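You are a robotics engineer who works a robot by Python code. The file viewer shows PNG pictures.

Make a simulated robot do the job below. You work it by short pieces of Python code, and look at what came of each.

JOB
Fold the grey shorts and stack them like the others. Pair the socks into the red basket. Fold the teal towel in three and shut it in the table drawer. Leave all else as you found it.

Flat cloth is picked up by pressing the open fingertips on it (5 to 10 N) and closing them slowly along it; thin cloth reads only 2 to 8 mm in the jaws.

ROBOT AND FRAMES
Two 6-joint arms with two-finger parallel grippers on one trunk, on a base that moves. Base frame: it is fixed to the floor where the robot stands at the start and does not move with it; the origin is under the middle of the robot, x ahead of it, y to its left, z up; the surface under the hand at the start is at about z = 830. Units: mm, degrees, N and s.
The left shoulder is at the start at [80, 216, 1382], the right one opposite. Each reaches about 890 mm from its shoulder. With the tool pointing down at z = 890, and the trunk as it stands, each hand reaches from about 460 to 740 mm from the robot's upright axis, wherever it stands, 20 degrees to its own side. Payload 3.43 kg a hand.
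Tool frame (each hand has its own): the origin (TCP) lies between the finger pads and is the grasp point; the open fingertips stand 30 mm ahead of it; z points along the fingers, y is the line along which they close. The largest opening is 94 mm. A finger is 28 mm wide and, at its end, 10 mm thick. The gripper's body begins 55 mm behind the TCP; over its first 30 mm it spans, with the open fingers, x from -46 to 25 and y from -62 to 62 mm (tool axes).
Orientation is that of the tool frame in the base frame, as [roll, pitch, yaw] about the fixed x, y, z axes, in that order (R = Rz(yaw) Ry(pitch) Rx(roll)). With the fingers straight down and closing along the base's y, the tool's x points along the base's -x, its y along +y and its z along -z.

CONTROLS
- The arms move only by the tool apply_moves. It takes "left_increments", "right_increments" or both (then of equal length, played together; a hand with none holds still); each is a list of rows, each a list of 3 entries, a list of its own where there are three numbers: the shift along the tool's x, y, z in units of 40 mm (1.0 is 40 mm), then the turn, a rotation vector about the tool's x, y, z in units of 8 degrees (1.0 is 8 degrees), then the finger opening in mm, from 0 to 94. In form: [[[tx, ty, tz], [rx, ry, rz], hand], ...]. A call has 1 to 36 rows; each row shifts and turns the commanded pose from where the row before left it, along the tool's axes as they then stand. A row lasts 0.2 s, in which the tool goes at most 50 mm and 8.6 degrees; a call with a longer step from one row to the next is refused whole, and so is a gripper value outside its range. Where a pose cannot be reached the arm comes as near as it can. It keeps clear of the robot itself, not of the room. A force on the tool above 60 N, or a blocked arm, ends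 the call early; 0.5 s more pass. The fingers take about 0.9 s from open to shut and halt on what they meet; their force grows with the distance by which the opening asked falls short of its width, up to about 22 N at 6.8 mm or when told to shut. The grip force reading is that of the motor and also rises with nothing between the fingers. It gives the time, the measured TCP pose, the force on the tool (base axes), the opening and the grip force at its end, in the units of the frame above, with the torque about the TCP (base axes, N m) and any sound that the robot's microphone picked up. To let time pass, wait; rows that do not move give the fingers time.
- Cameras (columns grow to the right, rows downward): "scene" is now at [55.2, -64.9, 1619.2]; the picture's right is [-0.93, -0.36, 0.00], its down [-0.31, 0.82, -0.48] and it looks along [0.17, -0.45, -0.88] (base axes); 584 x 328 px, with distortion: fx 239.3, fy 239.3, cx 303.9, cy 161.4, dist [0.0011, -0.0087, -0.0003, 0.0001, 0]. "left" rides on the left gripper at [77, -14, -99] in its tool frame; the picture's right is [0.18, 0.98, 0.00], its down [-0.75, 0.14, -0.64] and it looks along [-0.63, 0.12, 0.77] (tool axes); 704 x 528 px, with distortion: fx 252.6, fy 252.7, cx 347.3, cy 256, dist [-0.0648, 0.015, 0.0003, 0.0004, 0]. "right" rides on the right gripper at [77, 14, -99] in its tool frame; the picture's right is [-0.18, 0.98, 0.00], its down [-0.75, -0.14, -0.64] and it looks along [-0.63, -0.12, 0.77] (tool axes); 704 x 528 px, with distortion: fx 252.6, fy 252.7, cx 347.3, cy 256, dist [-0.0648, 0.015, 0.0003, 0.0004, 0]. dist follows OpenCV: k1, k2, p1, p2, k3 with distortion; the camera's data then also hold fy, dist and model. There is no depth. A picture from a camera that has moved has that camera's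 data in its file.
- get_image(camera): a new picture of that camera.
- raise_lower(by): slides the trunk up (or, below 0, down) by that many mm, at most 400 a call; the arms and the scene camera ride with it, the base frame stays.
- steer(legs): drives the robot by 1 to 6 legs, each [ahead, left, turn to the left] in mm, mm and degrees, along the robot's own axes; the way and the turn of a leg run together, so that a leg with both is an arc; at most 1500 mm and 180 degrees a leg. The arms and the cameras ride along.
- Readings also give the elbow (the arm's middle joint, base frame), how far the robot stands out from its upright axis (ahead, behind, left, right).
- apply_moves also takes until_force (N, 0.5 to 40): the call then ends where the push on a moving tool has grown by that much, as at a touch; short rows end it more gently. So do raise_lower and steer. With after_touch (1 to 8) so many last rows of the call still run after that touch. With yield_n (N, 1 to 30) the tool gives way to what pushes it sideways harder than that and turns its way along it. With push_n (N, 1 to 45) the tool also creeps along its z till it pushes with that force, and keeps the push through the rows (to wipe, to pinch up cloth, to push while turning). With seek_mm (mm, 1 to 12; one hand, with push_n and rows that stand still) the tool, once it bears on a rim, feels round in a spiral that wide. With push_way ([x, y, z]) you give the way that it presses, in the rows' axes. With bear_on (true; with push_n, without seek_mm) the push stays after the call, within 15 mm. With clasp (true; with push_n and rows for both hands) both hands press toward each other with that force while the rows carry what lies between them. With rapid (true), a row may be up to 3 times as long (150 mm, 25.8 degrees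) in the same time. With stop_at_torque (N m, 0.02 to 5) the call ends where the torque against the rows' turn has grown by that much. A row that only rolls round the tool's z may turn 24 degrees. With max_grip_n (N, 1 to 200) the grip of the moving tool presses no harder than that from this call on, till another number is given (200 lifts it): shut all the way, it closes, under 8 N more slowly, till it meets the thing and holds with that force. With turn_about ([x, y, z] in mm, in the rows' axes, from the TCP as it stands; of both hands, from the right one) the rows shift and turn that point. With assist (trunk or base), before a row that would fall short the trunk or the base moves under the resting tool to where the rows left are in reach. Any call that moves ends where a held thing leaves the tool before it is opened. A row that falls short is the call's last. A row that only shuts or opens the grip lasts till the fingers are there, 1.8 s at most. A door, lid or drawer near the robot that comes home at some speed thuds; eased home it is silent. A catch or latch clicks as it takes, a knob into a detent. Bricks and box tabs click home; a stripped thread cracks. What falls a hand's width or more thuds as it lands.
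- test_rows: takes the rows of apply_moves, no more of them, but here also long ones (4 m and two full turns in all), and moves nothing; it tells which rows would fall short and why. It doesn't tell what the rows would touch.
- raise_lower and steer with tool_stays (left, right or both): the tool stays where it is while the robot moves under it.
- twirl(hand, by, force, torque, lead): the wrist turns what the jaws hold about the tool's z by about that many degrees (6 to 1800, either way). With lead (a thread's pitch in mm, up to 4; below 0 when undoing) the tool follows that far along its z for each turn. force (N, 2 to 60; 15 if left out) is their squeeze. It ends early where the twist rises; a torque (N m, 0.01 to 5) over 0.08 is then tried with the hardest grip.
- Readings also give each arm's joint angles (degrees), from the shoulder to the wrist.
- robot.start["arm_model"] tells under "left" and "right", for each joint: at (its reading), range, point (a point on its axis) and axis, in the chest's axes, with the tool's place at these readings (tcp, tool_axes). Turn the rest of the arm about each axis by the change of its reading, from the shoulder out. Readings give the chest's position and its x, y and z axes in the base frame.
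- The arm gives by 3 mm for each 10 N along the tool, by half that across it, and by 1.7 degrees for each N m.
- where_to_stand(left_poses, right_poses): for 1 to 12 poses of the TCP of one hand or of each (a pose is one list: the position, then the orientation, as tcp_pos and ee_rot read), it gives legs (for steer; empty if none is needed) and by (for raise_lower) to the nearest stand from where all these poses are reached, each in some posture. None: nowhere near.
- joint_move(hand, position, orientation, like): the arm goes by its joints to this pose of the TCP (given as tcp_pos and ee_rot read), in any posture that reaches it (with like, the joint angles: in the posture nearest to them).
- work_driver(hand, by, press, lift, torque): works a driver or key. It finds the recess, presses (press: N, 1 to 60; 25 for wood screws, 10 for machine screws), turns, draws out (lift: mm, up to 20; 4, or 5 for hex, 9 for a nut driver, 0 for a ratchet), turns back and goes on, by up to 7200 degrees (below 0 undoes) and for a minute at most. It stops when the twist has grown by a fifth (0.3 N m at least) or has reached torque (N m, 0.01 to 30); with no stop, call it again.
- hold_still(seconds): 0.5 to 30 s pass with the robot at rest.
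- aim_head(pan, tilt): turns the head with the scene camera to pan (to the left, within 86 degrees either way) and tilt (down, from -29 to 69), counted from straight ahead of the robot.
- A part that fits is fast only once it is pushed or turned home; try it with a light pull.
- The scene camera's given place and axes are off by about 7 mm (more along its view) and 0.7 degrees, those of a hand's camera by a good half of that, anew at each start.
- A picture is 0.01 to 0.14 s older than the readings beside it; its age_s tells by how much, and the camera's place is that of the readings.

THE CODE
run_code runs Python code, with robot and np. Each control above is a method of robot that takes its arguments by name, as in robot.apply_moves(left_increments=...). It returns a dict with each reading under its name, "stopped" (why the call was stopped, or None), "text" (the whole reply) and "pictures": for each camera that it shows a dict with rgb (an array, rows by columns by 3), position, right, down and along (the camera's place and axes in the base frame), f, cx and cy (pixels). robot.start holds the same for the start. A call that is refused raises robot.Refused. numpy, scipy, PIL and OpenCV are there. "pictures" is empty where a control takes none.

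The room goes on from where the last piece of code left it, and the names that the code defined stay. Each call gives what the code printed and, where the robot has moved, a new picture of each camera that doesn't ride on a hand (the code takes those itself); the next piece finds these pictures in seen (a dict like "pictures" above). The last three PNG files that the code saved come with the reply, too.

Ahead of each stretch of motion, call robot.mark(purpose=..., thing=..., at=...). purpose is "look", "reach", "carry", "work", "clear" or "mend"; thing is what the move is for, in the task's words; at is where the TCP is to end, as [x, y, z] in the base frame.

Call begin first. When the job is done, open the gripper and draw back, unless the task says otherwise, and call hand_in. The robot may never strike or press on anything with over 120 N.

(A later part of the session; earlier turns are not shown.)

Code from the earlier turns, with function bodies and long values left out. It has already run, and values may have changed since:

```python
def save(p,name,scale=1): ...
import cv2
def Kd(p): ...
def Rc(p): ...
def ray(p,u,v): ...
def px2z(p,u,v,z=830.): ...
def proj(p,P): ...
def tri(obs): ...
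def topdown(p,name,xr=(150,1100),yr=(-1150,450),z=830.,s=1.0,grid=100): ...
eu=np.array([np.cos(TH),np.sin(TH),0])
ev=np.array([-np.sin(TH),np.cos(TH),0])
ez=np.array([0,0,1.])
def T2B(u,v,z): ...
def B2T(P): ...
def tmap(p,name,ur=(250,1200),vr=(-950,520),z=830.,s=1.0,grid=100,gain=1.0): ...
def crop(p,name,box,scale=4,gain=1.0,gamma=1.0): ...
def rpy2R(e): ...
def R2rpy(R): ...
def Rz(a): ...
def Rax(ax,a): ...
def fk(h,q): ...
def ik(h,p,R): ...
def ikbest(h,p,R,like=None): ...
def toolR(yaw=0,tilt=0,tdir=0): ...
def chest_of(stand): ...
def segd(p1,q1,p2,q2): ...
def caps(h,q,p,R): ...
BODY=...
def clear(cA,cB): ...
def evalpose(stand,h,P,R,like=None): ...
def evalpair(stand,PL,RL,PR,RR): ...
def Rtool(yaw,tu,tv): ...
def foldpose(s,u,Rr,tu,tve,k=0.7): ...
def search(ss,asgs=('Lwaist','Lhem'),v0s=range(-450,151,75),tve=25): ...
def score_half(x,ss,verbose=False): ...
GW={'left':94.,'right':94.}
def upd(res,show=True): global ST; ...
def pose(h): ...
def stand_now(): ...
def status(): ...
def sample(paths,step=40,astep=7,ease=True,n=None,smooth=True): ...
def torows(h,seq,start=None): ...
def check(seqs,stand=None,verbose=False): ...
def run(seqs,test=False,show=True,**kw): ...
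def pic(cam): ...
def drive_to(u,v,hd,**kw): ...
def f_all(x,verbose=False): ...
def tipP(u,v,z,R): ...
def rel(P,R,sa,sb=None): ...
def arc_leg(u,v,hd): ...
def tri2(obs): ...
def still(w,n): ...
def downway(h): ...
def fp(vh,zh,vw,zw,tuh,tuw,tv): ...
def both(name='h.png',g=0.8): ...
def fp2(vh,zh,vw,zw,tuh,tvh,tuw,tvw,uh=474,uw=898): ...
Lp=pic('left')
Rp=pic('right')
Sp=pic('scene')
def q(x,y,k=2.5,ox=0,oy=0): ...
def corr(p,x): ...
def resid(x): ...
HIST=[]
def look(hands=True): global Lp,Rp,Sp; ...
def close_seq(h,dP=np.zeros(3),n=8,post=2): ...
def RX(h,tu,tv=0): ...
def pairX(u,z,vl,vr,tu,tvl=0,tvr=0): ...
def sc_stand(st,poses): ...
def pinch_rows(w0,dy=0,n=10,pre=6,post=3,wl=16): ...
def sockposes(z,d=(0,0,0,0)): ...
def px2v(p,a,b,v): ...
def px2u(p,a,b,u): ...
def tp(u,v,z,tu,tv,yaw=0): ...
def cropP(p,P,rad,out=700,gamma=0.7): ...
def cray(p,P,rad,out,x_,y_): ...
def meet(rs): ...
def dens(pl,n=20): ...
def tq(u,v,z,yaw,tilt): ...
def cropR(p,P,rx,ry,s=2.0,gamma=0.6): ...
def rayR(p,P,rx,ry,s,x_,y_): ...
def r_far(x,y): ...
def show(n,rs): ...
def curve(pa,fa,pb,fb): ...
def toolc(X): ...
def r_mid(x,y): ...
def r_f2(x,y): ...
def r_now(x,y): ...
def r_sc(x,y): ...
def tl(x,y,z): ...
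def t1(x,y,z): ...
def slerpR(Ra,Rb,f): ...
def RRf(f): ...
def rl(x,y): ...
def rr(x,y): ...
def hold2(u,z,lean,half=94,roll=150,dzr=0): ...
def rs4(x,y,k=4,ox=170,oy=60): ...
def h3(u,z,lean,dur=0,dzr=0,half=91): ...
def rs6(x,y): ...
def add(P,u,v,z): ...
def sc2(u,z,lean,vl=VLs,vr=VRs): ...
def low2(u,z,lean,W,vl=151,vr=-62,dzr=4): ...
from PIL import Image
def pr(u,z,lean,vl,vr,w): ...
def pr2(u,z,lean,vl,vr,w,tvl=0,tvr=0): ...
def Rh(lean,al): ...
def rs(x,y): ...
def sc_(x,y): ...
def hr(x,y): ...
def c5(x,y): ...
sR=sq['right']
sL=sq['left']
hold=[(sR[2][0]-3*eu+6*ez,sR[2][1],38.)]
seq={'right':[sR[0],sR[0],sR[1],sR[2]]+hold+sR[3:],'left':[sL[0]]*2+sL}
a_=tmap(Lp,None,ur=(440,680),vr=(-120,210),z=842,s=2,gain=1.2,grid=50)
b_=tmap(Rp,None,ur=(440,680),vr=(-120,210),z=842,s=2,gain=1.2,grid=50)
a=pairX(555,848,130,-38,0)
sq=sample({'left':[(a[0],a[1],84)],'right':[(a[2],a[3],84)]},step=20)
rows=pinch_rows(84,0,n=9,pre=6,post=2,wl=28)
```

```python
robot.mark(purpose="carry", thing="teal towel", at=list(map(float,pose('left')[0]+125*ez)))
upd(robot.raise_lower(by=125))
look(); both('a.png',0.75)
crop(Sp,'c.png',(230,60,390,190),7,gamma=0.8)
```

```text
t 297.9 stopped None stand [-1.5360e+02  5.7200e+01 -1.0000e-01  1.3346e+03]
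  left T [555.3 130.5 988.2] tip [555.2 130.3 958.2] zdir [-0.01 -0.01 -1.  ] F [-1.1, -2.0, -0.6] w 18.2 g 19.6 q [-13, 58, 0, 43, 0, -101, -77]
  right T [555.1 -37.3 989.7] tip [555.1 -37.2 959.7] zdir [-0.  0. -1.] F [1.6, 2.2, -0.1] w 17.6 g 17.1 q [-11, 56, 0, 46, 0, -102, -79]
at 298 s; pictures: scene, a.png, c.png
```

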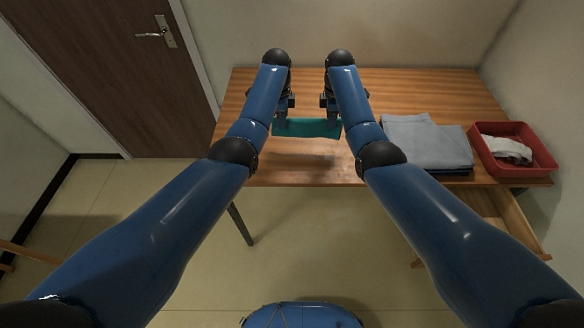

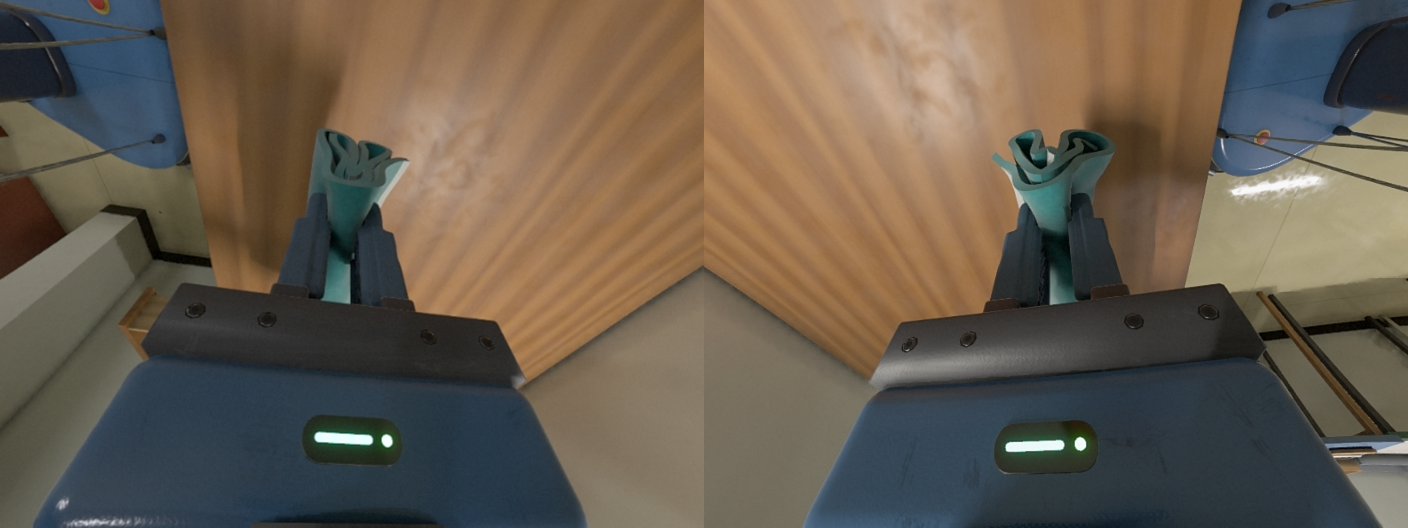

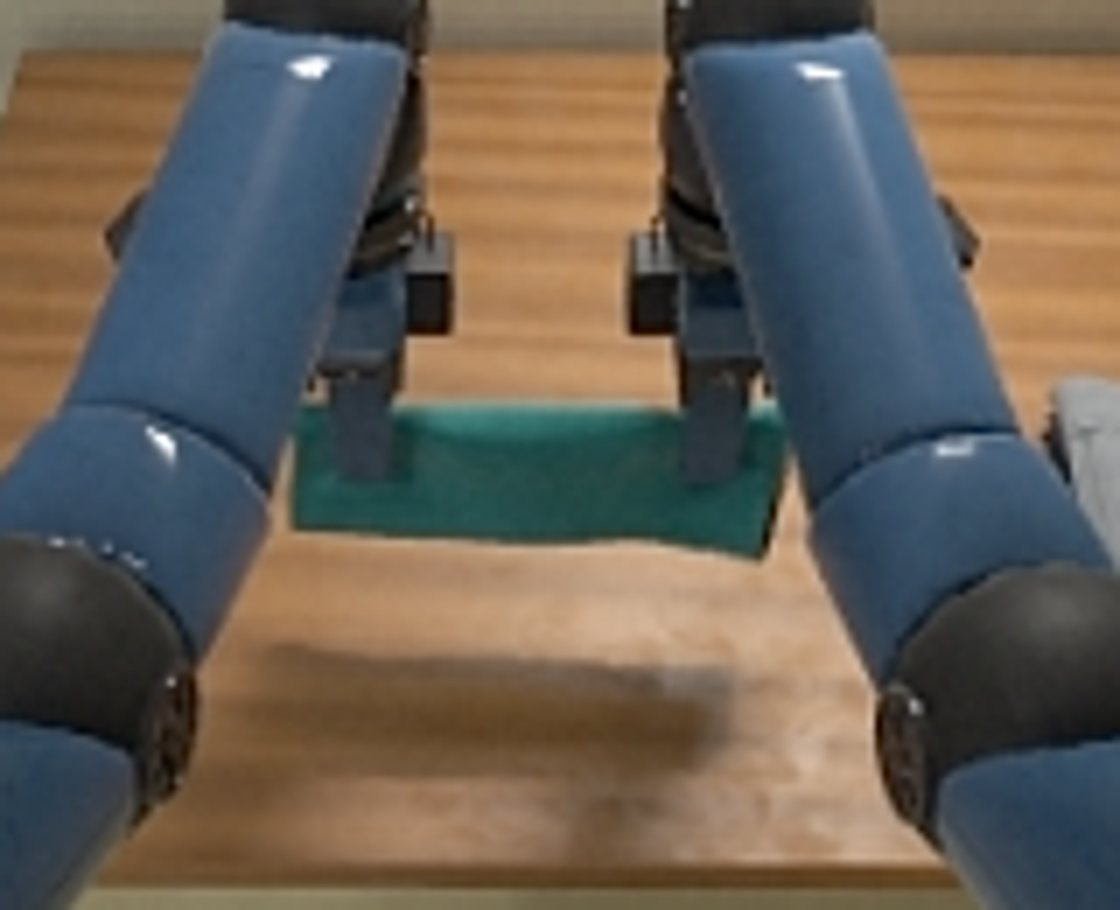

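```python
def vmap(p,v,ur,zr,s=5,g=0.65):
    us=np.arange(ur[0],ur[1],1/s); zs=np.arange(zr[1],zr[0],-1/s)
    Z,U=np.meshgrid(zs,us,indexing='ij')
    Pp=U.reshape(-1,1)*eu+v*ev+Z.reshape(-1,1)*ez
    uv=proj(p,Pp).astype(np.float32)
    im=cv2.remap(np.asarray(p['rgb']).astype(np.uint8),uv[:,0].reshape(U.shape),uv[:,1].reshape(U.shape),cv2.INTER_CUBIC)
    im=np.ascontiguousarray((255*(im/255.)**g).astype(np.uint8)); ov=im.copy()
    for x in range(int(np.ceil(ur[0]/20))*20,int(ur[1]),20):
        c=int((x-ur[0])*s); cv2.line(ov,(c,0),(c,im.shape[0]),(255,255,0),1)
        for k in (im,ov): cv2.putText(k,str(x),(c+2,12),0,0.45,(255,255,0),1)
    for z in range(int(np.ceil(zr[0]/20))*20,int(zr[1]),20):
        r=int((zr[1]-z)*s); cv2.line(ov,(0,r),(im.shape[1],r),(255,255,0),1)
        for k in (im,ov): cv2.putText(k,str(z),(2,r-2),0,0.45,(255,255,0),1)
    return cv2.addWeighted(im,0.78,ov,0.22,0)
Image.fromarray(np.hstack([vmap(Lp,165,(495,615),(870,1010)),vmap(Rp,-74,(495,615),(870,1010))])).save('a.png')
crop(Rp,'b.png',(265,105,435,255),6,gamma=0.65)
crop(Lp,'c.png',(275,105,445,255),6,gamma=0.65)
for x,y in ((297,528),(530,542),(762,557),(300,410),(530,407)):
    o,d=rs(230+x/7-0.43,60+y/7-0.43); o=B2T(o); d=B2T(d); print([(o+d*(u-o[0])/d[0]).round(0) for u in (525,535,555)])
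```

```text
[array([525., 167., 942.]), array([535., 169., 931.]), array([555., 172., 909.])]
[array([525.,  51., 933.]), array([535.,  51., 922.]), array([555.,  50., 899.])]
[array([525., -67., 922.]), array([535., -69., 911.]), array([555., -74., 888.])]
[array([ 525.,  158., 1023.]), array([ 535.,  159., 1013.]), array([555., 163., 994.])]
[array([ 525.,   52., 1025.]), array([ 535.,   52., 1016.]), array([555.,  52., 997.])]
at 298 s; pictures: a.png, b.png, c.png
```

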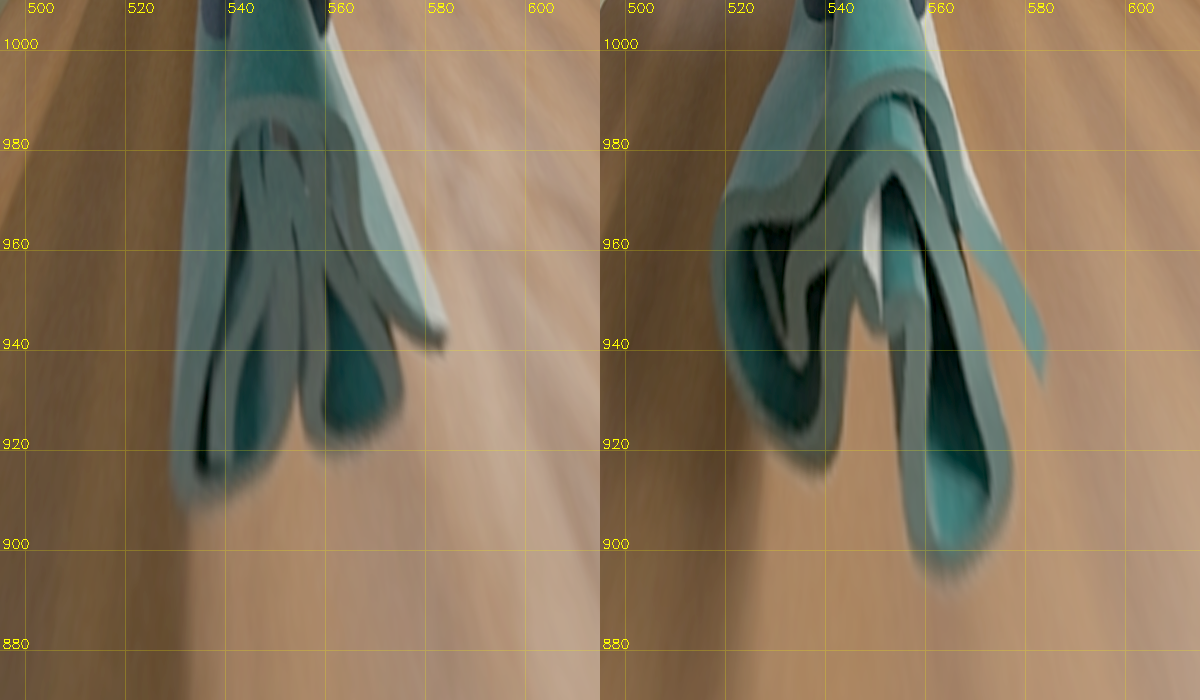

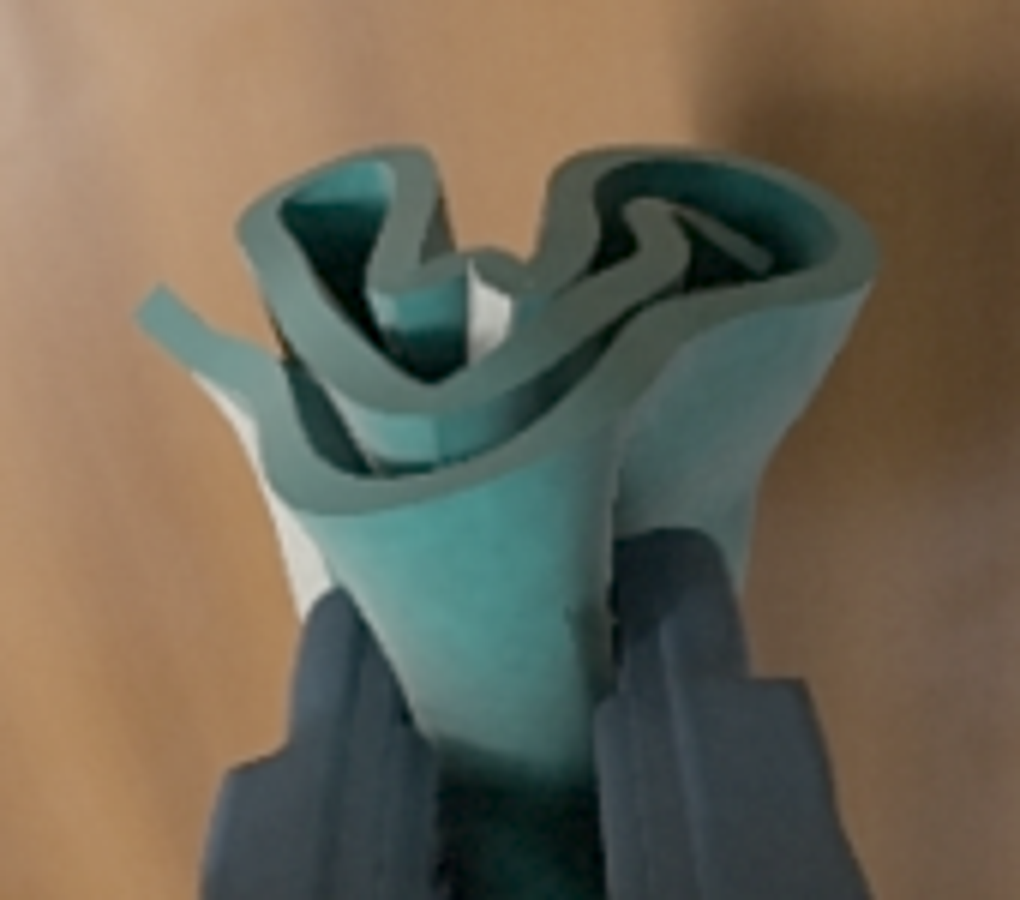

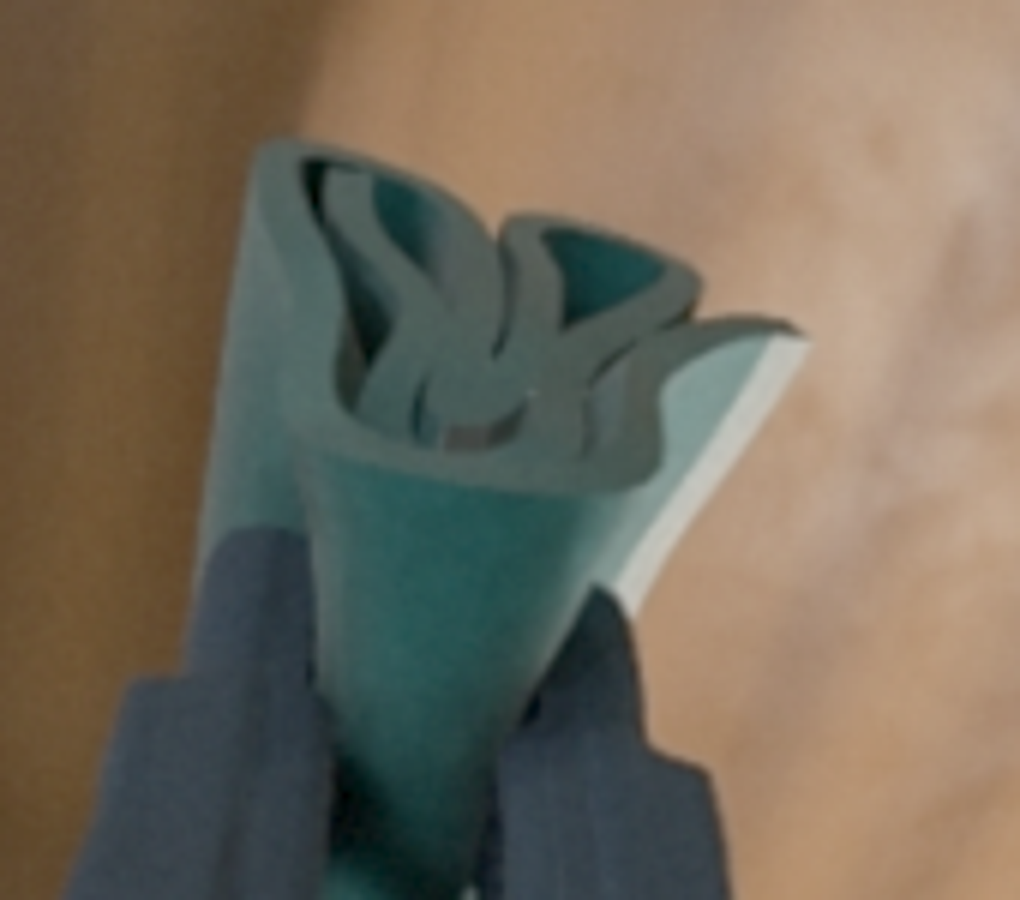

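```python
ims=[]
for p in (Lp,HIST[-7][2],HIST[-8][2]):
    ims.append(tmap(p,None,ur=(-1100,700),vr=(-1400,400),z=0,s=0.3,gain=1.5,grid=200))
Image.fromarray(np.hstack(ims)).save('a.png')
for st in [(-200,-400,0,1335),(-240,-400,0,1335),(-270,-400,0,1335),(-240,-350,0,1335)]:
    st=np.array(st,float); o=[]
    for (u,vc,z,tu) in ((400,-440,950,8),(300,-460,900,10),(290,-467,820,4),(290,-467,765,0),(290,-545,722,0),(290,-545,850,10)):
        a=pairX(u,z,vc+84,vc-84,tu)
        q1,m1,c1=evalpose(st,'left',a[0],a[1]);q2,m2,c2=evalpose(st,'right',a[2],a[3])
        o.append('no' if q1 is None or q2 is None else (round(min(m1,m2)),round(min(clear(c1,c2),clear(c1[1:],BODY),clear(c2[1:],BODY)))))
    print(st,o)
    for h in ('left','right'):
      for lean in (45,60,75):
        o=[]
        for u in (70,104,230,364):
            q1,m1,c1=evalpose(st,h,T2B(u,-513,752),RX(h,lean))
            o.append('no' if q1 is None else (round(m1),round(clear(c1[1:],BODY)),round(q1[0]),round(q1[5])))
        print('   ',h,lean,o)
```

```text
[-200. -400.    0. 1335.] [(-1, 68), (1, 65), (9, 62), (15, 67), (23, 68), (9, 52)]
    left 45 [(25, -50, -82, -80), (31, -30, -76, -76), (49, 12, -58, -62), (39, 45, -44, -47)]
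    left 60 [(19, -70, -88, -81), (25, -49, -82, -76), (45, 8, -62, -58), (32, 37, -47, -42)]
    left 75 [(16, -83, -91, -85), (22, -61, -85, -80), (40, -2, -65, -61), 'no']
    right 45 [(30, 9, -66, -62), (33, 35, -52, -53), (47, 50, -27, -43), (65, 50, -17, -41)]
    right 60 [(24, -14, -83, -73), (33, 10, -66, -58), (46, 58, -31, -31), (64, 46, -19, -23)]
    right 75 [(13, -26, -94, -86), (31, -5, -76, -70), (47, 65, -34, -34), (23, 46, -20, 21)]
[-240. -400.    0. 1335.] [(4, 68), (3, 68), (11, 68), (18, 68), (25, 68), (11, 68)]
    left 45 [(32, -27, -75, -75), (37, -9, -70, -71), (54, 14, -53, -58), (26, 74, -41, -42)]
    left 60 [(26, -45, -81, -75), (32, -26, -75, -70), (50, 9, -57, -53), (16, 70, -43, -37)]
    left 75 [(23, -58, -84, -79), (28, -37, -79, -73), (35, 3, -60, -57), 'no']
    right 45 [(33, 40, -50, -52), (37, 54, -41, -48), (51, 47, -23, -43), (61, 63, -15, -39)]
    right 60 [(33, 14, -63, -56), (36, 41, -50, -46), (51, 52, -26, -28), (57, 56, -17, -21)]
    right 75 [(34, -1, -73, -68), (39, 25, -57, -54), (52, 54, -28, -28), (29, 57, -17, 20)]
[-270. -400.    0. 1335.] [(8, 68), (6, 68), (13, 68), (20, 68), (22, 68), (13, 68)]
    left 45 [(36, -11, -71, -71), (41, 4, -66, -68), (53, 20, -50, -55), (3, 121, -39, -33)]
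    left 60 [(31, -28, -76, -70), (37, -11, -70, -66), (46, 13, -54, -50), 'no']
    left 75 [(28, -39, -79, -74), (33, -21, -74, -69), (29, 10, -56, -53), 'no']
    right 45 [(36, 54, -42, -48), (40, 53, -35, -45), (55, 44, -20, -42), (55, 78, -14, -37)]
    right 60 [(36, 38, -51, -47), (39, 57, -41, -39), (55, 47, -23, -26), (50, 68, -15, -19)]
    right 75 [(38, 21, -59, -56), (41, 48, -47, -45), (56, 47, -25, -25), (36, 71, -16, 20)]
[-240. -350.    0. 1335.] [(3, 68), (3, 68), (11, 68), (17, 68), (21, 68), (11, 68)]
    left 45 [(30, -33, -77, -75), (34, -17, -73, -71), (46, 8, -57, -58), 'no']
    left 60 [(25, -49, -82, -75), (30, -32, -77, -71), (38, 1, -61, -55), 'no']
    left 75 [(22, -60, -85, -79), (27, -42, -80, -74), (14, 4, -63, -60), 'no']
    right 45 [(28, 59, -32, -38), (33, 54, -24, -37), (49, 42, -12, -39), (64, 66, -8, -38)]
    right 60 [(28, 50, -45, -40), (31, 68, -31, -29), (48, 46, -14, -19), (59, 58, -9, -17)]
    right 75 [(31, 38, -59, -56), (34, 59, -39, -39), (32, 47, -15, 18), (45, 60, -9, 14)]
at 298 s; pictures: a.png
```

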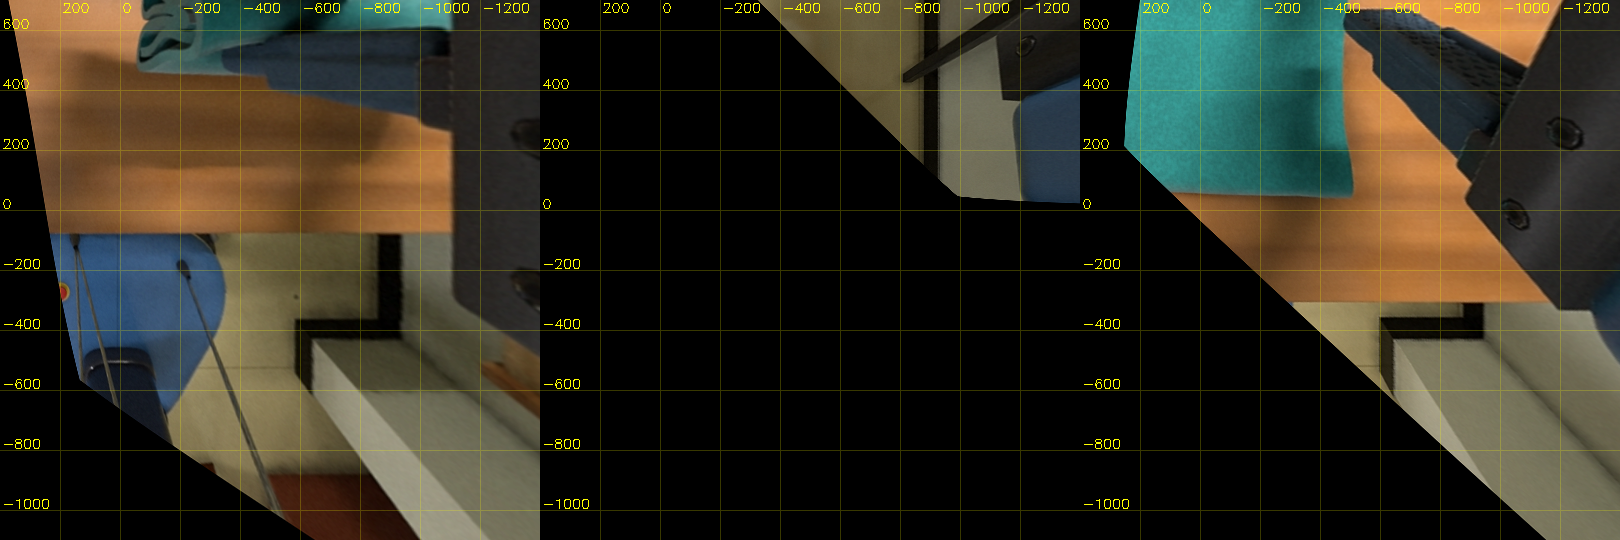

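```python
S0=stand_now(); PLn,RLn=pose('left'); PRn,RRn=pose('right')
out=[]
for u0 in (-190,-160,-130,-100,-70):
  for v0 in (-110,-150,-190,-230,-270):
    dp=np.hypot(u0+365,v0+585)
    if dp<450: continue
    for hd in (-5,-10,-15,-20,-25,-30,-35):
        st=np.array([u0,v0,hd,1335.])
        pr_,rr_=rel(PRn,RRn,S0,st); e=B2T(pr_)+45*np.array([np.sin(np.radians(hd)),-np.cos(np.radians(hd)),0])
        if e[1]<-570 and e[0]>360: continue
        ms=[];cs=[]
        for (u,vc,z,tu) in ((300,-467,880,16),(290,-467,820,6),(290,-467,765,0),(290,-540,722,0),(290,-540,850,14)):
            a=pairX(u,z,vc+84,vc-84,tu)
            q1,m1,c1=evalpose(st,'left',a[0],a[1]);q2,m2,c2=evalpose(st,'right',a[2],a[3])
            if q1 is None or q2 is None: ms.append(-99);cs.append(-99);continue
            ms.append(min(m1,m2)); cs.append(min(clear(c1,c2),clear(c1[1:],BODY),clear(c2[1:],BODY)))
        mc=[];cc=[]
        for u,lean in ((75,45),(104,45),(230,55),(364,62)):
            q1,m1,c1=evalpose(st,'right',T2B(u,-513,752),RX('right',lean))
            mc.append(-99 if q1 is None else min(m1,abs(q1[5]))); cc.append(-99 if q1 is None else clear(c1[1:],BODY))
        out.append((min(min(ms),min(cs)/3,min(cc)/3,min(mc)),u0,v0,hd,round(dp),np.round(ms).tolist(),round(min(cs)),np.round(mc).tolist(),np.round(cc).tolist(),e.round(0).tolist()))
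out.sort(key=lambda x:-x[0])
for o in out[:14]: print(o)
```

```text
Traceback (most recent call last):
  File "code122", line 9, in <module>
    pr_,rr_=rel(PRn,RRn,S0,st); e=B2T(pr_)+45*np.array([np.sin(np.radians(hd)),-np.cos(np.radians(hd)),0])
            ~~~^^^^^^^^^^^^^^^
  File "code14", line 5, in rel
    sb=sb or stand_now(); ca,Ra=chest_of(sa); cb,Rb=chest_of(sb)
       ^^^^^^^^^^^^^^^^^
ValueError: The truth value of an array with more than one element is ambiguous. Use a.any() or a.all()
at 298 s; pictures: none, as the robot has not moved
```

```python
out=[]
for u0 in (-190,-160,-130,-100,-70):
  for v0 in (-110,-150,-190,-230,-270):
    dp=np.hypot(u0+365,v0+585)
    if dp<450: continue
    for hd in (-5,-10,-15,-20,-25,-30,-35):
        st=(u0,v0,hd,1335.)
        pr_,rr_=rel(PRn,RRn,tuple(S0),st); e=B2T(pr_)+45*np.array([np.sin(np.radians(hd)),-np.cos(np.radians(hd)),0])
        if e[1]<-570 and e[0]>360: continue
        ms=[];cs=[]
        for (u,vc,z,tu) in ((300,-467,880,16),(290,-467,820,6),(290,-467,765,0),(290,-540,722,0),(290,-540,850,14)):
            a=pairX(u,z,vc+84,vc-84,tu)
            q1,m1,c1=evalpose(st,'left',a[0],a[1]);q2,m2,c2=evalpose(st,'right',a[2],a[3])
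            if q1 is None or q2 is None: ms.append(-99);cs.append(-99);continue
            ms.append(min(m1,m2)); cs.append(min(clear(c1,c2),clear(c1[1:],BODY),clear(c2[1:],BODY)))
        mc=[];cc=[]
        for u,lean in ((75,45),(104,45),(230,55),(364,62)):
            q1,m1,c1=evalpose(st,'right',T2B(u,-513,752),RX('right',lean))
            mc.append(-99 if q1 is None else min(m1,abs(q1[5]))); cc.append(-99 if q1 is None else clear(c1[1:],BODY))
        out.append((round(min(min(ms),min(cs)/3,min(cc)/3,min(mc)),1),u0,v0,hd,round(dp),np.round(ms).tolist(),round(min(cs)),np.round(mc).tolist(),np.round(cc).tolist(),e.round(0).tolist()))
out.sort(key=lambda x:-x[0])
for o in out[:16]: print(o)
```

```text
(np.float64(6.0), -160, -150, -35, 481, [6.0, 10.0, 17.0, 9.0, 13.0], 49, [22.0, 28.0, 29.0, 7.0], [19.0, 26.0, 46.0, 89.0], [341.0, -670.0, 990.0])
(np.float64(-10.7), -130, -110, -25, 530, [9.0, 14.0, 20.0, 6.0, 17.0], 38, [2.0, 9.0, 15.0, 8.0], [-32.0, -17.0, 30.0, 81.0], [454.0, -535.0, 990.0])
(np.float64(-11.9), -160, -150, -20, 481, [10.0, 14.0, 20.0, 8.0, 17.0], 46, [8.0, 16.0, 23.0, 16.0], [-36.0, -18.0, 26.0, 75.0], [459.0, -523.0, 990.0])
(np.float64(-14.7), -130, -190, -20, 460, [7.0, 11.0, 17.0, 27.0, 14.0], 40, [4.0, 14.0, 28.0, 19.0], [-44.0, -18.0, 23.0, 53.0], [489.0, -563.0, 990.0])
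(np.float64(-16.1), -100, -110, -25, 544, [7.0, 13.0, 18.0, 21.0, 15.0], 35, [-5.0, 2.0, 11.0, 8.0], [-48.0, -33.0, 19.0, 68.0], [484.0, -535.0, 990.0])
(np.float64(-19.4), -130, -150, -20, 494, [9.0, 12.0, 18.0, 24.0, 15.0], 43, [-1.0, 8.0, 18.0, 16.0], [-58.0, -36.0, 16.0, 62.0], [489.0, -523.0, 990.0])
(np.float64(-20.3), -70, -110, -25, 559, [6.0, 11.0, 16.0, 27.0, 13.0], 31, [-4.0, -5.0, 6.0, 7.0], [-61.0, -49.0, 7.0, 56.0], [514.0, -535.0, 990.0])
(np.float64(-21.9), -70, -110, -20, 559, [7.0, 10.0, 15.0, 15.0, 12.0], 27, [0.0, -6.0, 2.0, 5.0], [-66.0, -62.0, -7.0, 49.0], [549.0, -483.0, 990.0])
(np.float64(-22.5), -70, -190, -5, 493, [8.0, 9.0, 13.0, 21.0, 10.0], 7, [-9.0, 5.0, -5.0, 9.0], [-9.0, -39.0, -68.0, 7.0], [624.0, -390.0, 990.0])
(np.float64(-22.8), -70, -230, -5, 462, [6.0, 9.0, 13.0, 21.0, 10.0], 5, [-23.0, -5.0, 1.0, 19.0], [18.0, -17.0, -38.0, 14.0], [624.0, -430.0, 990.0])
(np.float64(-23.5), -70, -230, -10, 462, [5.0, 9.0, 13.0, 21.0, 11.0], 11, [-9.0, 15.0, 10.0, 17.0], [-9.0, -71.0, -7.0, 25.0], [604.0, -489.0, 990.0])
(np.float64(-24.3), -70, -150, -10, 526, [7.0, 9.0, 14.0, 17.0, 10.0], 13, [10.0, 5.0, -3.0, 6.0], [-49.0, -73.0, -48.0, 21.0], [604.0, -409.0, 990.0])
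(np.float64(-26.7), -100, -150, -20, 509, [7.0, 11.0, 16.0, 26.0, 13.0], 33, [-6.0, -1.0, 12.0, 14.0], [-80.0, -59.0, 5.0, 50.0], [519.0, -523.0, 990.0])
(np.float64(-28.2), -130, -190, -15, 460, [8.0, 11.0, 16.0, 25.0, 13.0], 36, [-5.0, 7.0, 23.0, 20.0], [-85.0, -47.0, 11.0, 48.0], [519.0, -507.0, 990.0])
(np.float64(-28.3), -70, -190, -10, 493, [6.0, 9.0, 13.0, 22.0, 10.0], 13, [4.0, 9.0, 1.0, 13.0], [-38.0, -85.0, -40.0, 19.0], [604.0, -449.0, 990.0])
(np.float64(-28.8), -100, -190, -20, 476, [5.0, 10.0, 15.0, 25.0, 12.0], 31, [-7.0, 3.0, 21.0, 21.0], [-86.0, -45.0, 16.0, 44.0], [519.0, -563.0, 990.0])
at 298 s; pictures: none, as the robot has not moved
```

```python
def ev2(st,a):
    q1,m1,c1=evalpose(st,'left',a[0],a[1]);q2,m2,c2=evalpose(st,'right',a[2],a[3])
    if q1 is None or q2 is None: return -99,-99
    b=min(q1[3],q2[3])-12.5
    return min(m1,m2,b-12),min(clear(c1,c2),clear(c1[1:],BODY),clear(c2[1:],BODY))
out=[]
for u0 in (-250,-220,-190,-160,-130):
  for v0 in (-70,-110,-150,-190):
    dp=np.hypot(u0+365,v0+585)
    if dp<450: continue
    for hd in (-20,-25,-30,-35,-40):
        st=(u0,v0,hd,1335.)
        pr_,rr_=rel(PRn,RRn,tuple(S0),st); e=B2T(pr_)+45*np.array([np.sin(np.radians(hd)),-np.cos(np.radians(hd)),0])
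        if e[1]<-570 and e[0]>360: continue
        for tz in (1335,1270):
          st=(u0,v0,hd,tz)
          for va,vb in ((-467,-540),(-558,-485)):
            r=[ev2(st,pairX(u,z,vc+84,vc-84,tu)) for (u,vc,z,tu) in ((290,va,880-(1335-tz),14),(285,va,765,0),(285,vb,722,0),(285,vb,830,16))]
            ms=[x[0] for x in r]; cs=[x[1] for x in r]
            mc=[];cc=[]
            for u,lean in ((85,15),(110,20),(250,38),(375,55)):
                q1,m1,c1=evalpose(st,'right',T2B(u,-513,770),RX('right',lean))
                mc.append(-99 if q1 is None else min(m1,abs(q1[5]),q1[3]-24)); cc.append(-99 if q1 is None else clear(c1[1:],BODY))
            out.append((round(min(min(ms),min(cs)/3,min(cc)/3,min(mc)),1),st,va,round(dp),np.round(ms).tolist(),round(min(cs)),np.round(mc).tolist(),np.round(cc).tolist(),e.round(0).tolist()))
out.sort(key=lambda x:-x[0])
for o in out[:12]: print(o)
print()
for o in [o for o in out if o[1][3]==1335][:12]: print(o)
```

```text
(np.float64(12.6), (-190, -150, -30, 1335), -558, 469, [14.0, 13.0, 14.0, 17.0], 49, [32.0, 38.0, 54.0, 25.0], [38.0, 39.0, 61.0, 104.0], [355.0, -624.0, 990.0])
(np.float64(11.2), (-190, -110, -25, 1270), -558, 506, [19.0, 13.0, 23.0, 11.0], 42, [20.0, 25.0, 48.0, 40.0], [36.0, 39.0, 67.0, 104.0], [394.0, -535.0, 990.0])
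(np.float64(10.9), (-220, -150, -20, 1270), -558, 459, [18.0, 11.0, 22.0, 13.0], 49, [21.0, 26.0, 48.0, 38.0], [33.0, 35.0, 63.0, 101.0], [399.0, -523.0, 990.0])
(np.float64(10.2), (-160, -70, -30, 1270), -558, 554, [21.0, 12.0, 24.0, 10.0], 34, [18.0, 23.0, 46.0, 37.0], [45.0, 47.0, 75.0, 111.0], [385.0, -544.0, 990.0])
(np.float64(9.6), (-190, -110, -30, 1270), -467, 506, [10.0, 12.0, 14.0, 14.0], 45, [20.0, 25.0, 49.0, 38.0], [44.0, 46.0, 71.0, 108.0], [355.0, -584.0, 990.0])
(np.float64(9.4), (-160, -150, -35, 1335), -558, 481, [9.0, 17.0, 19.0, 14.0], 47, [32.0, 38.0, 54.0, 26.0], [38.0, 39.0, 55.0, 90.0], [341.0, -670.0, 990.0])
(np.float64(9.1), (-190, -110, -30, 1270), -558, 506, [18.0, 21.0, 21.0, 9.0], 43, [20.0, 25.0, 49.0, 38.0], [44.0, 46.0, 71.0, 108.0], [355.0, -584.0, 990.0])
(np.float64(8.7), (-130, -70, -30, 1270), -467, 566, [9.0, 12.0, 17.0, 14.0], 34, [18.0, 22.0, 44.0, 37.0], [34.0, 37.0, 64.0, 97.0], [415.0, -544.0, 990.0])
(np.float64(8.6), (-220, -150, -30, 1270), -558, 459, [16.0, 17.0, 19.0, 9.0], 50, [21.0, 26.0, 51.0, 34.0], [45.0, 47.0, 69.0, 108.0], [325.0, -624.0, 990.0])
(np.float64(8.6), (-190, -110, -25, 1270), -467, 506, [12.0, 14.0, 9.0, 16.0], 44, [20.0, 25.0, 48.0, 40.0], [36.0, 39.0, 67.0, 104.0], [394.0, -535.0, 990.0])
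(np.float64(8.6), (-160, -110, -25, 1270), -467, 517, [10.0, 11.0, 19.0, 14.0], 42, [19.0, 24.0, 45.0, 42.0], [26.0, 28.0, 56.0, 90.0], [424.0, -535.0, 990.0])
(np.float64(8.6), (-160, -110, -25, 1270), -558, 517, [16.0, 17.0, 20.0, 9.0], 39, [19.0, 24.0, 45.0, 42.0], [26.0, 28.0, 56.0, 90.0], [424.0, -535.0, 990.0])

(np.float64(12.6), (-190, -150, -30, 1335), -558, 469, [14.0, 13.0, 14.0, 17.0], 49, [32.0, 38.0, 54.0, 25.0], [38.0, 39.0, 61.0, 104.0], [355.0, -624.0, 990.0])
(np.float64(9.4), (-160, -150, -35, 1335), -558, 481, [9.0, 17.0, 19.0, 14.0], 47, [32.0, 38.0, 54.0, 26.0], [38.0, 39.0, 55.0, 90.0], [341.0, -670.0, 990.0])
(np.float64(7.6), (-130, -110, -40, 1335), -558, 530, [9.0, 8.0, 14.0, 13.0], 40, [31.0, 36.0, 46.0, 28.0], [40.0, 41.0, 60.0, 96.0], [324.0, -672.0, 990.0])
(np.float64(5.9), (-130, -150, -40, 1335), -558, 494, [6.0, 21.0, 23.0, 11.0], 46, [32.0, 37.0, 52.0, 28.0], [39.0, 40.0, 50.0, 78.0], [324.0, -712.0, 990.0])
(np.float64(4.1), (-130, -110, -25, 1335), -558, 530, [13.0, 9.0, 29.0, 17.0], 37, [31.0, 36.0, 43.0, 32.0], [12.0, 16.0, 46.0, 84.0], [454.0, -535.0, 990.0])
(np.float64(4.0), (-130, -190, -20, 1335), -467, 460, [5.0, 16.0, 26.0, 18.0], 39, [28.0, 30.0, 45.0, 30.0], [12.0, 15.0, 33.0, 56.0], [489.0, -563.0, 990.0])
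(np.float64(4.0), (-130, -190, -20, 1335), -558, 460, [9.0, 19.0, 25.0, 15.0], 33, [28.0, 30.0, 45.0, 30.0], [12.0, 15.0, 33.0, 56.0], [489.0, -563.0, 990.0])
(np.float64(3.9), (-160, -150, -20, 1335), -558, 481, [13.0, 11.0, 28.0, 18.0], 44, [33.0, 35.0, 51.0, 31.0], [12.0, 14.0, 42.0, 79.0], [459.0, -523.0, 990.0])
(np.float64(3.7), (-130, -190, -40, 1335), -558, 460, [4.0, 18.0, 22.0, 11.0], 45, [33.0, 39.0, 53.0, 26.0], [41.0, 42.0, 45.0, 64.0], [324.0, -752.0, 990.0])
(np.float64(3.3), (-160, -150, -35, 1335), -467, 481, [4.0, 17.0, 3.0, 17.0], 48, [32.0, 38.0, 54.0, 26.0], [38.0, 39.0, 55.0, 90.0], [341.0, -670.0, 990.0])
(np.float64(1.8), (-130, -150, -40, 1335), -467, 494, [2.0, 15.0, 9.0, 13.0], 46, [32.0, 37.0, 52.0, 28.0], [39.0, 40.0, 50.0, 78.0], [324.0, -712.0, 990.0])
(np.float64(1.7), (-160, -150, -40, 1335), -558, 481, [8.0, 2.0, 6.0, 13.0], 48, [32.0, 38.0, 54.0, 24.0], [42.0, 43.0, 56.0, 94.0], [294.0, -712.0, 990.0])
at 298 s; pictures: none, as the robot has not moved
```

```python
SD=(-176,-145,-30,1335.)
a=rel(PLn,RLn,tuple(S0),SD)
print(arc_leg(*SD[:3]),B2T(a[0]).round(0))
robot.mark(purpose="carry", thing="teal towel", at=list(map(float,a[0])))
upd(robot.steer(legs=[arc_leg(*SD[:3])]))
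look(); both('a.png',0.7)
Image.fromarray(np.asarray(Sp['rgb']).astype(np.uint8)).resize((1168,656),Image.LANCZOS).save('S.png')
```

```text
[31.23232365068477, -203.354579651272, -29.91622346301222] [ 475. -435.  989.]
t 300.7 stopped None stand [-175.8 -141.6  -30.1 1334.6]
  left T [ 474.9 -432.5  989.6] tip [ 474.7 -432.5  959.6] zdir [-0.01 -0.   -1.  ] F [-0.5, -1.0, -1.4] w 17.9 g 18.7 q [-13, 58, 0, 42, 0, -101, -77]
  right T [ 391.  -577.8  990.5] tip [ 391.  -577.7  960.5] zdir [-0.  0. -1.] F [2.0, 1.8, -0.3] w 17.4 g 16.4 q [-11, 56, 0, 46, 0, -102, -79]
at 301 s; pictures: scene, a.png, S.png
```

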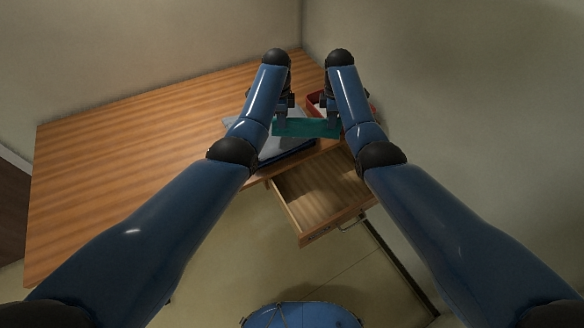

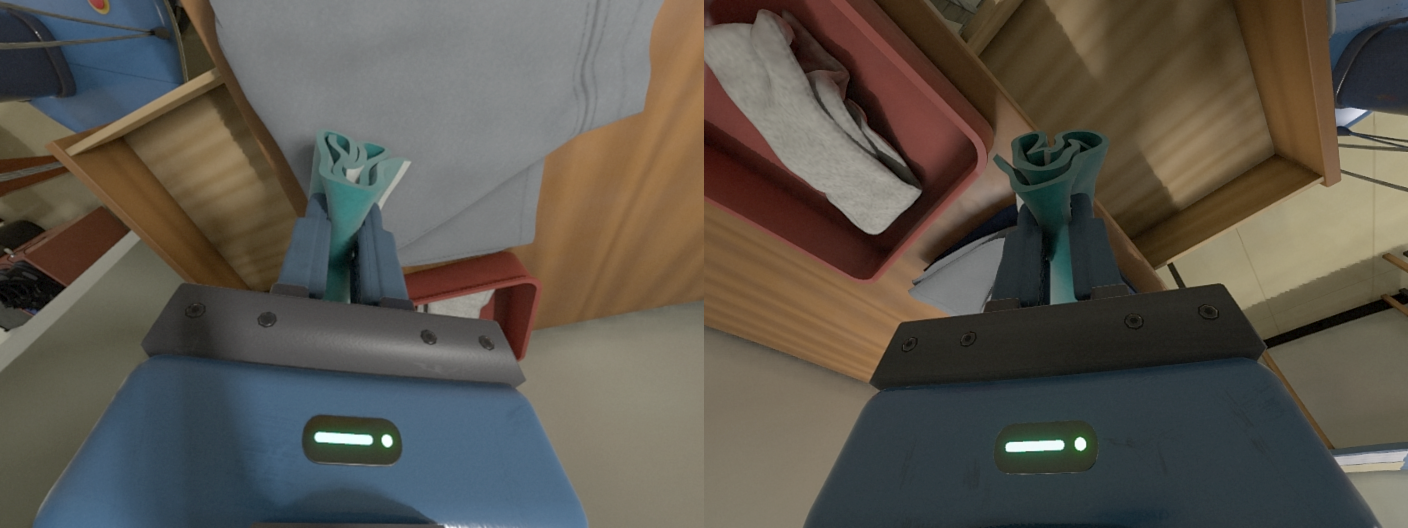

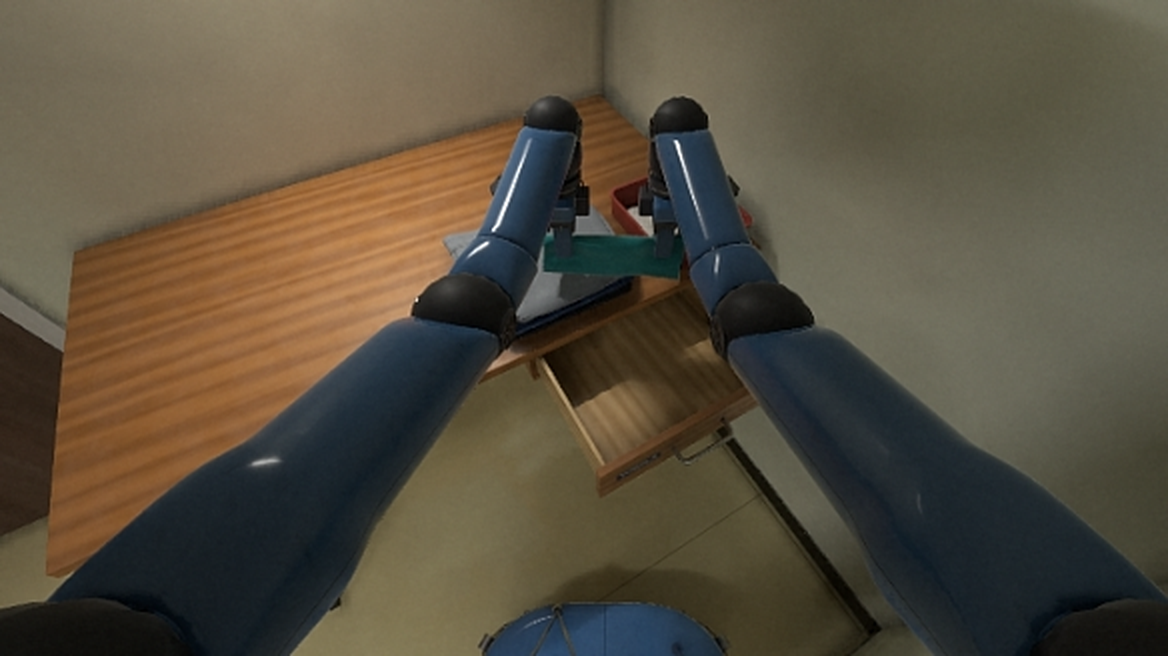

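```python
def s2(x,y): return rs(x/2-0.25,y/2-0.25)
show('front-left top outer',[s2(601,473),rl(47,145),rr(1339-704,181)])
show('front-left inner wall top',[s2(603,464),rl(72,153),rr(1322-704,177)])
print('floor corner FL',[B2T(px2z(Rp,1276-704,156,z)).round(0) for z in (720,710,700)])
print('floor corner FR',[B2T(px2z(Lp,127,140,z)).round(0) for z in (720,710,700)])
tmap(Sp,'t1.png',ur=(80,480),vr=(-780,-240),z=800,s=1.6,gain=1.4,grid=50)
a_=tmap(Lp,None,ur=(80,480),vr=(-780,-240),z=800,s=1.3,gain=1.4,grid=50); b_=tmap(Rp,None,ur=(80,480),vr=(-780,-240),z=800,s=1.3,gain=1.4,grid=50)
Image.fromarray(np.hstack([a_,b_])).save('t2.png')
def pairY(u,vc,z,tu,yaw=0,half=84,wl=0.,wr=0.):
    Q=Rz(yaw); c=T2B(u,vc,z); o=[]
    for h,sg,w in (('left',1,wl),('right',-1,wr)):
        R=Q@RX(h,tu); o.append((c+sg*half*(Q@ev)-30*R[:,2],R,w))
    return o
wps=[pairY(375,-522,958,12,-20),pairY(310,-545,925,20,-7),pairY(290,-553,860,13,0),pairY(286,-555,785,2,0)]
sq=sample({'left':[w[0] for w in wps],'right':[w[1] for w in wps]},step=26,astep=5)
check(sq,verbose=True)
print([round(float(np.linalg.norm(a_[0]-b_[0]))) for a_,b_ in zip(sq['left'],sq['right'])])
```

```text
front-left top outer [ 149.4 -314.8  804.7] 3.1
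front-left inner wall top [ 162.  -328.4  798.5] 3.1
floor corner FL [array([ 162., -330.,  720.]), array([ 157., -322.,  710.]), array([ 152., -314.,  700.])]
floor corner FR [array([ 170., -338.,  720.]), array([ 161., -338.,  710.]), array([ 152., -338.,  700.])]
0 {'left': 12, 'right': 11} 68 [-14, 54, 0, 50, 0, -103, -75] [-11, 53, 0, 52, 0, -104, -81]
1 {'left': 10, 'right': 10} 68 [-15, 49, 0, 61, -2, -105, -71] [-10, 48, 0, 62, 0, -105, -85]
2 {'left': 9, 'right': 10} 68 [-18, 43, 0, 70, -4, -106, -66] [-9, 43, 0, 71, 0, -105, -89]
3 {'left': 9, 'right': 10} 68 [-21, 39, 0, 78, -7, -106, -61] [-7, 39, 0, 78, 1, -105, -93]
4 {'left': 8, 'right': 11} 68 [-24, 36, 0, 82, -9, -107, -56] [-5, 36, 0, 83, 2, -104, -98]
5 {'left': 9, 'right': 12} 66 [-27, 34, 0, 85, -12, -106, -50] [-3, 32, 0, 87, 4, -103, -102]
6 {'left': 10, 'right': 14} 62 [-30, 31, 0, 86, -15, -105, -44] [-1, 29, 0, 89, 6, -101, -107]
7 {'left': 11, 'right': 16} 57 [-33, 30, 0, 85, -16, -104, -39] [0, 28, 0, 88, 8, -99, -112]
8 {'left': 12, 'right': 17} 52 [-33, 30, 0, 82, -15, -103, -34] [1, 28, 0, 84, 7, -98, -115]
9 {'left': 14, 'right': 19} 48 [-34, 30, 0, 77, -13, -101, -30] [1, 29, 0, 79, 7, -96, -118]
10 {'left': 17, 'right': 21} 47 [-33, 30, 0, 72, -10, -98, -29] [0, 30, 0, 73, 5, -94, -120]
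11 {'left': 20, 'right': 24} 48 [-32, 32, 0, 66, -6, -95, -29] [0, 32, 0, 65, 3, -91, -119]
12 {'left': 24, 'right': 26} 49 [-30, 33, 0, 60, -3, -91, -30] [-1, 35, 0, 57, 2, -89, -119]
13 {'left': 26, 'right': 28} 50 [-30, 34, 0, 57, -2, -89, -30] [-1, 37, 0, 52, 1, -87, -119]
rows 14 joint margin 8 clearance 47 max joint step 11
[168, 168, 168, 168, 168, 168, 168, 168, 168, 168, 168, 168, 168, 168]
at 301 s; pictures: t1.png, t2.png
```

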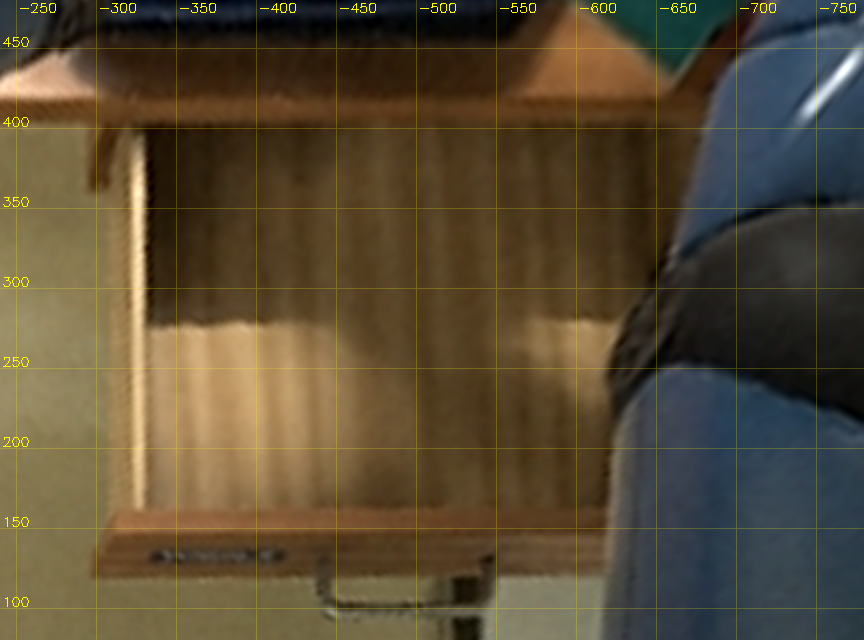

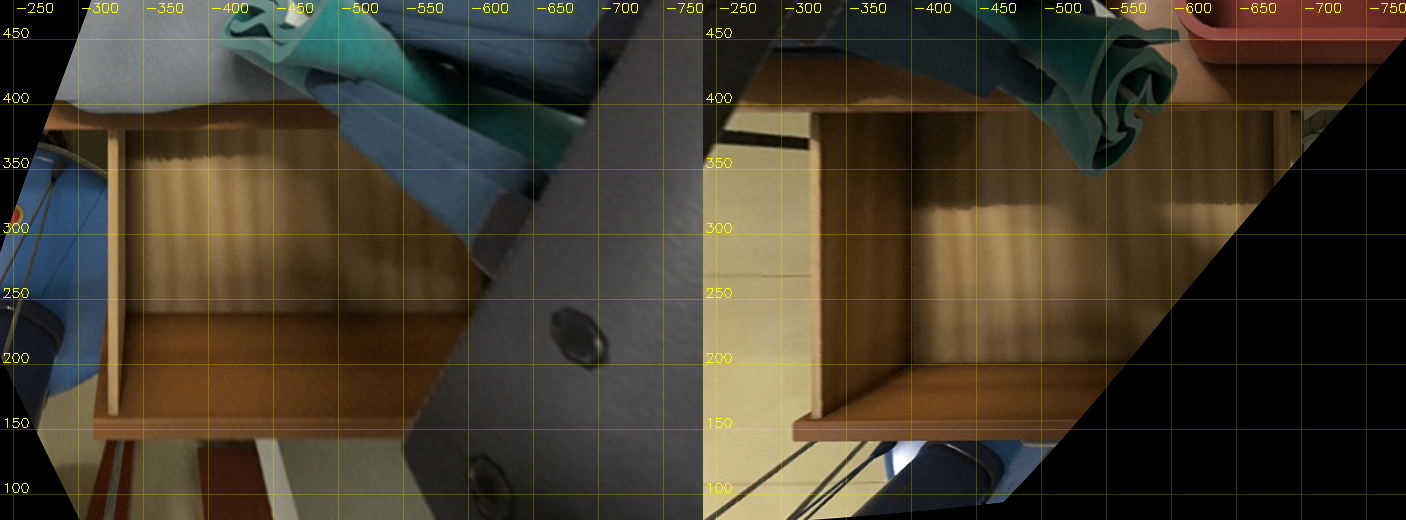

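```python
robot.mark(purpose="carry", thing="teal towel, into the table drawer", at=list(map(float,wps[-1][0][0])))
run(sq); look(); both('a.png',0.6)
Image.fromarray(np.hstack([vmap(Lp,-555+119,(226,346),(690,830),g=0.55),vmap(Rp,-555-120,(226,346),(690,830),g=0.55)])).save('b.png')
crop(Sp,'c.png',(250,130,410,260),7,gamma=0.6)
```

```text
t 304.7 stopped None stand [-175.2 -140.5  -30.  1334.6]
  left T [ 285.2 -470.1  815. ] tip [ 286.3 -470.   785. ] zdir [ 0.04  0.   -1.  ] F [-0.7, -0.6, -0.5] w 17.4 g 17.7 q [-30, 34, 0, 57, -2, -90, -30]
  right T [ 285.7 -638.1  815.7] tip [ 286.9 -638.2  785.7] zdir [ 0.04 -0.   -1.  ] F [1.9, 3.4, -0.5] w 16.8 g 15.1 q [-1, 36, 0, 52, 1, -87, -119]
   ["left joints allow a turn about the tool's z of: [140.0, -200.0]", "right joints allow a turn about the tool's z of: [290.0, -50.0]"]
at 306 s; pictures: scene, a.png, b.png, c.png
```

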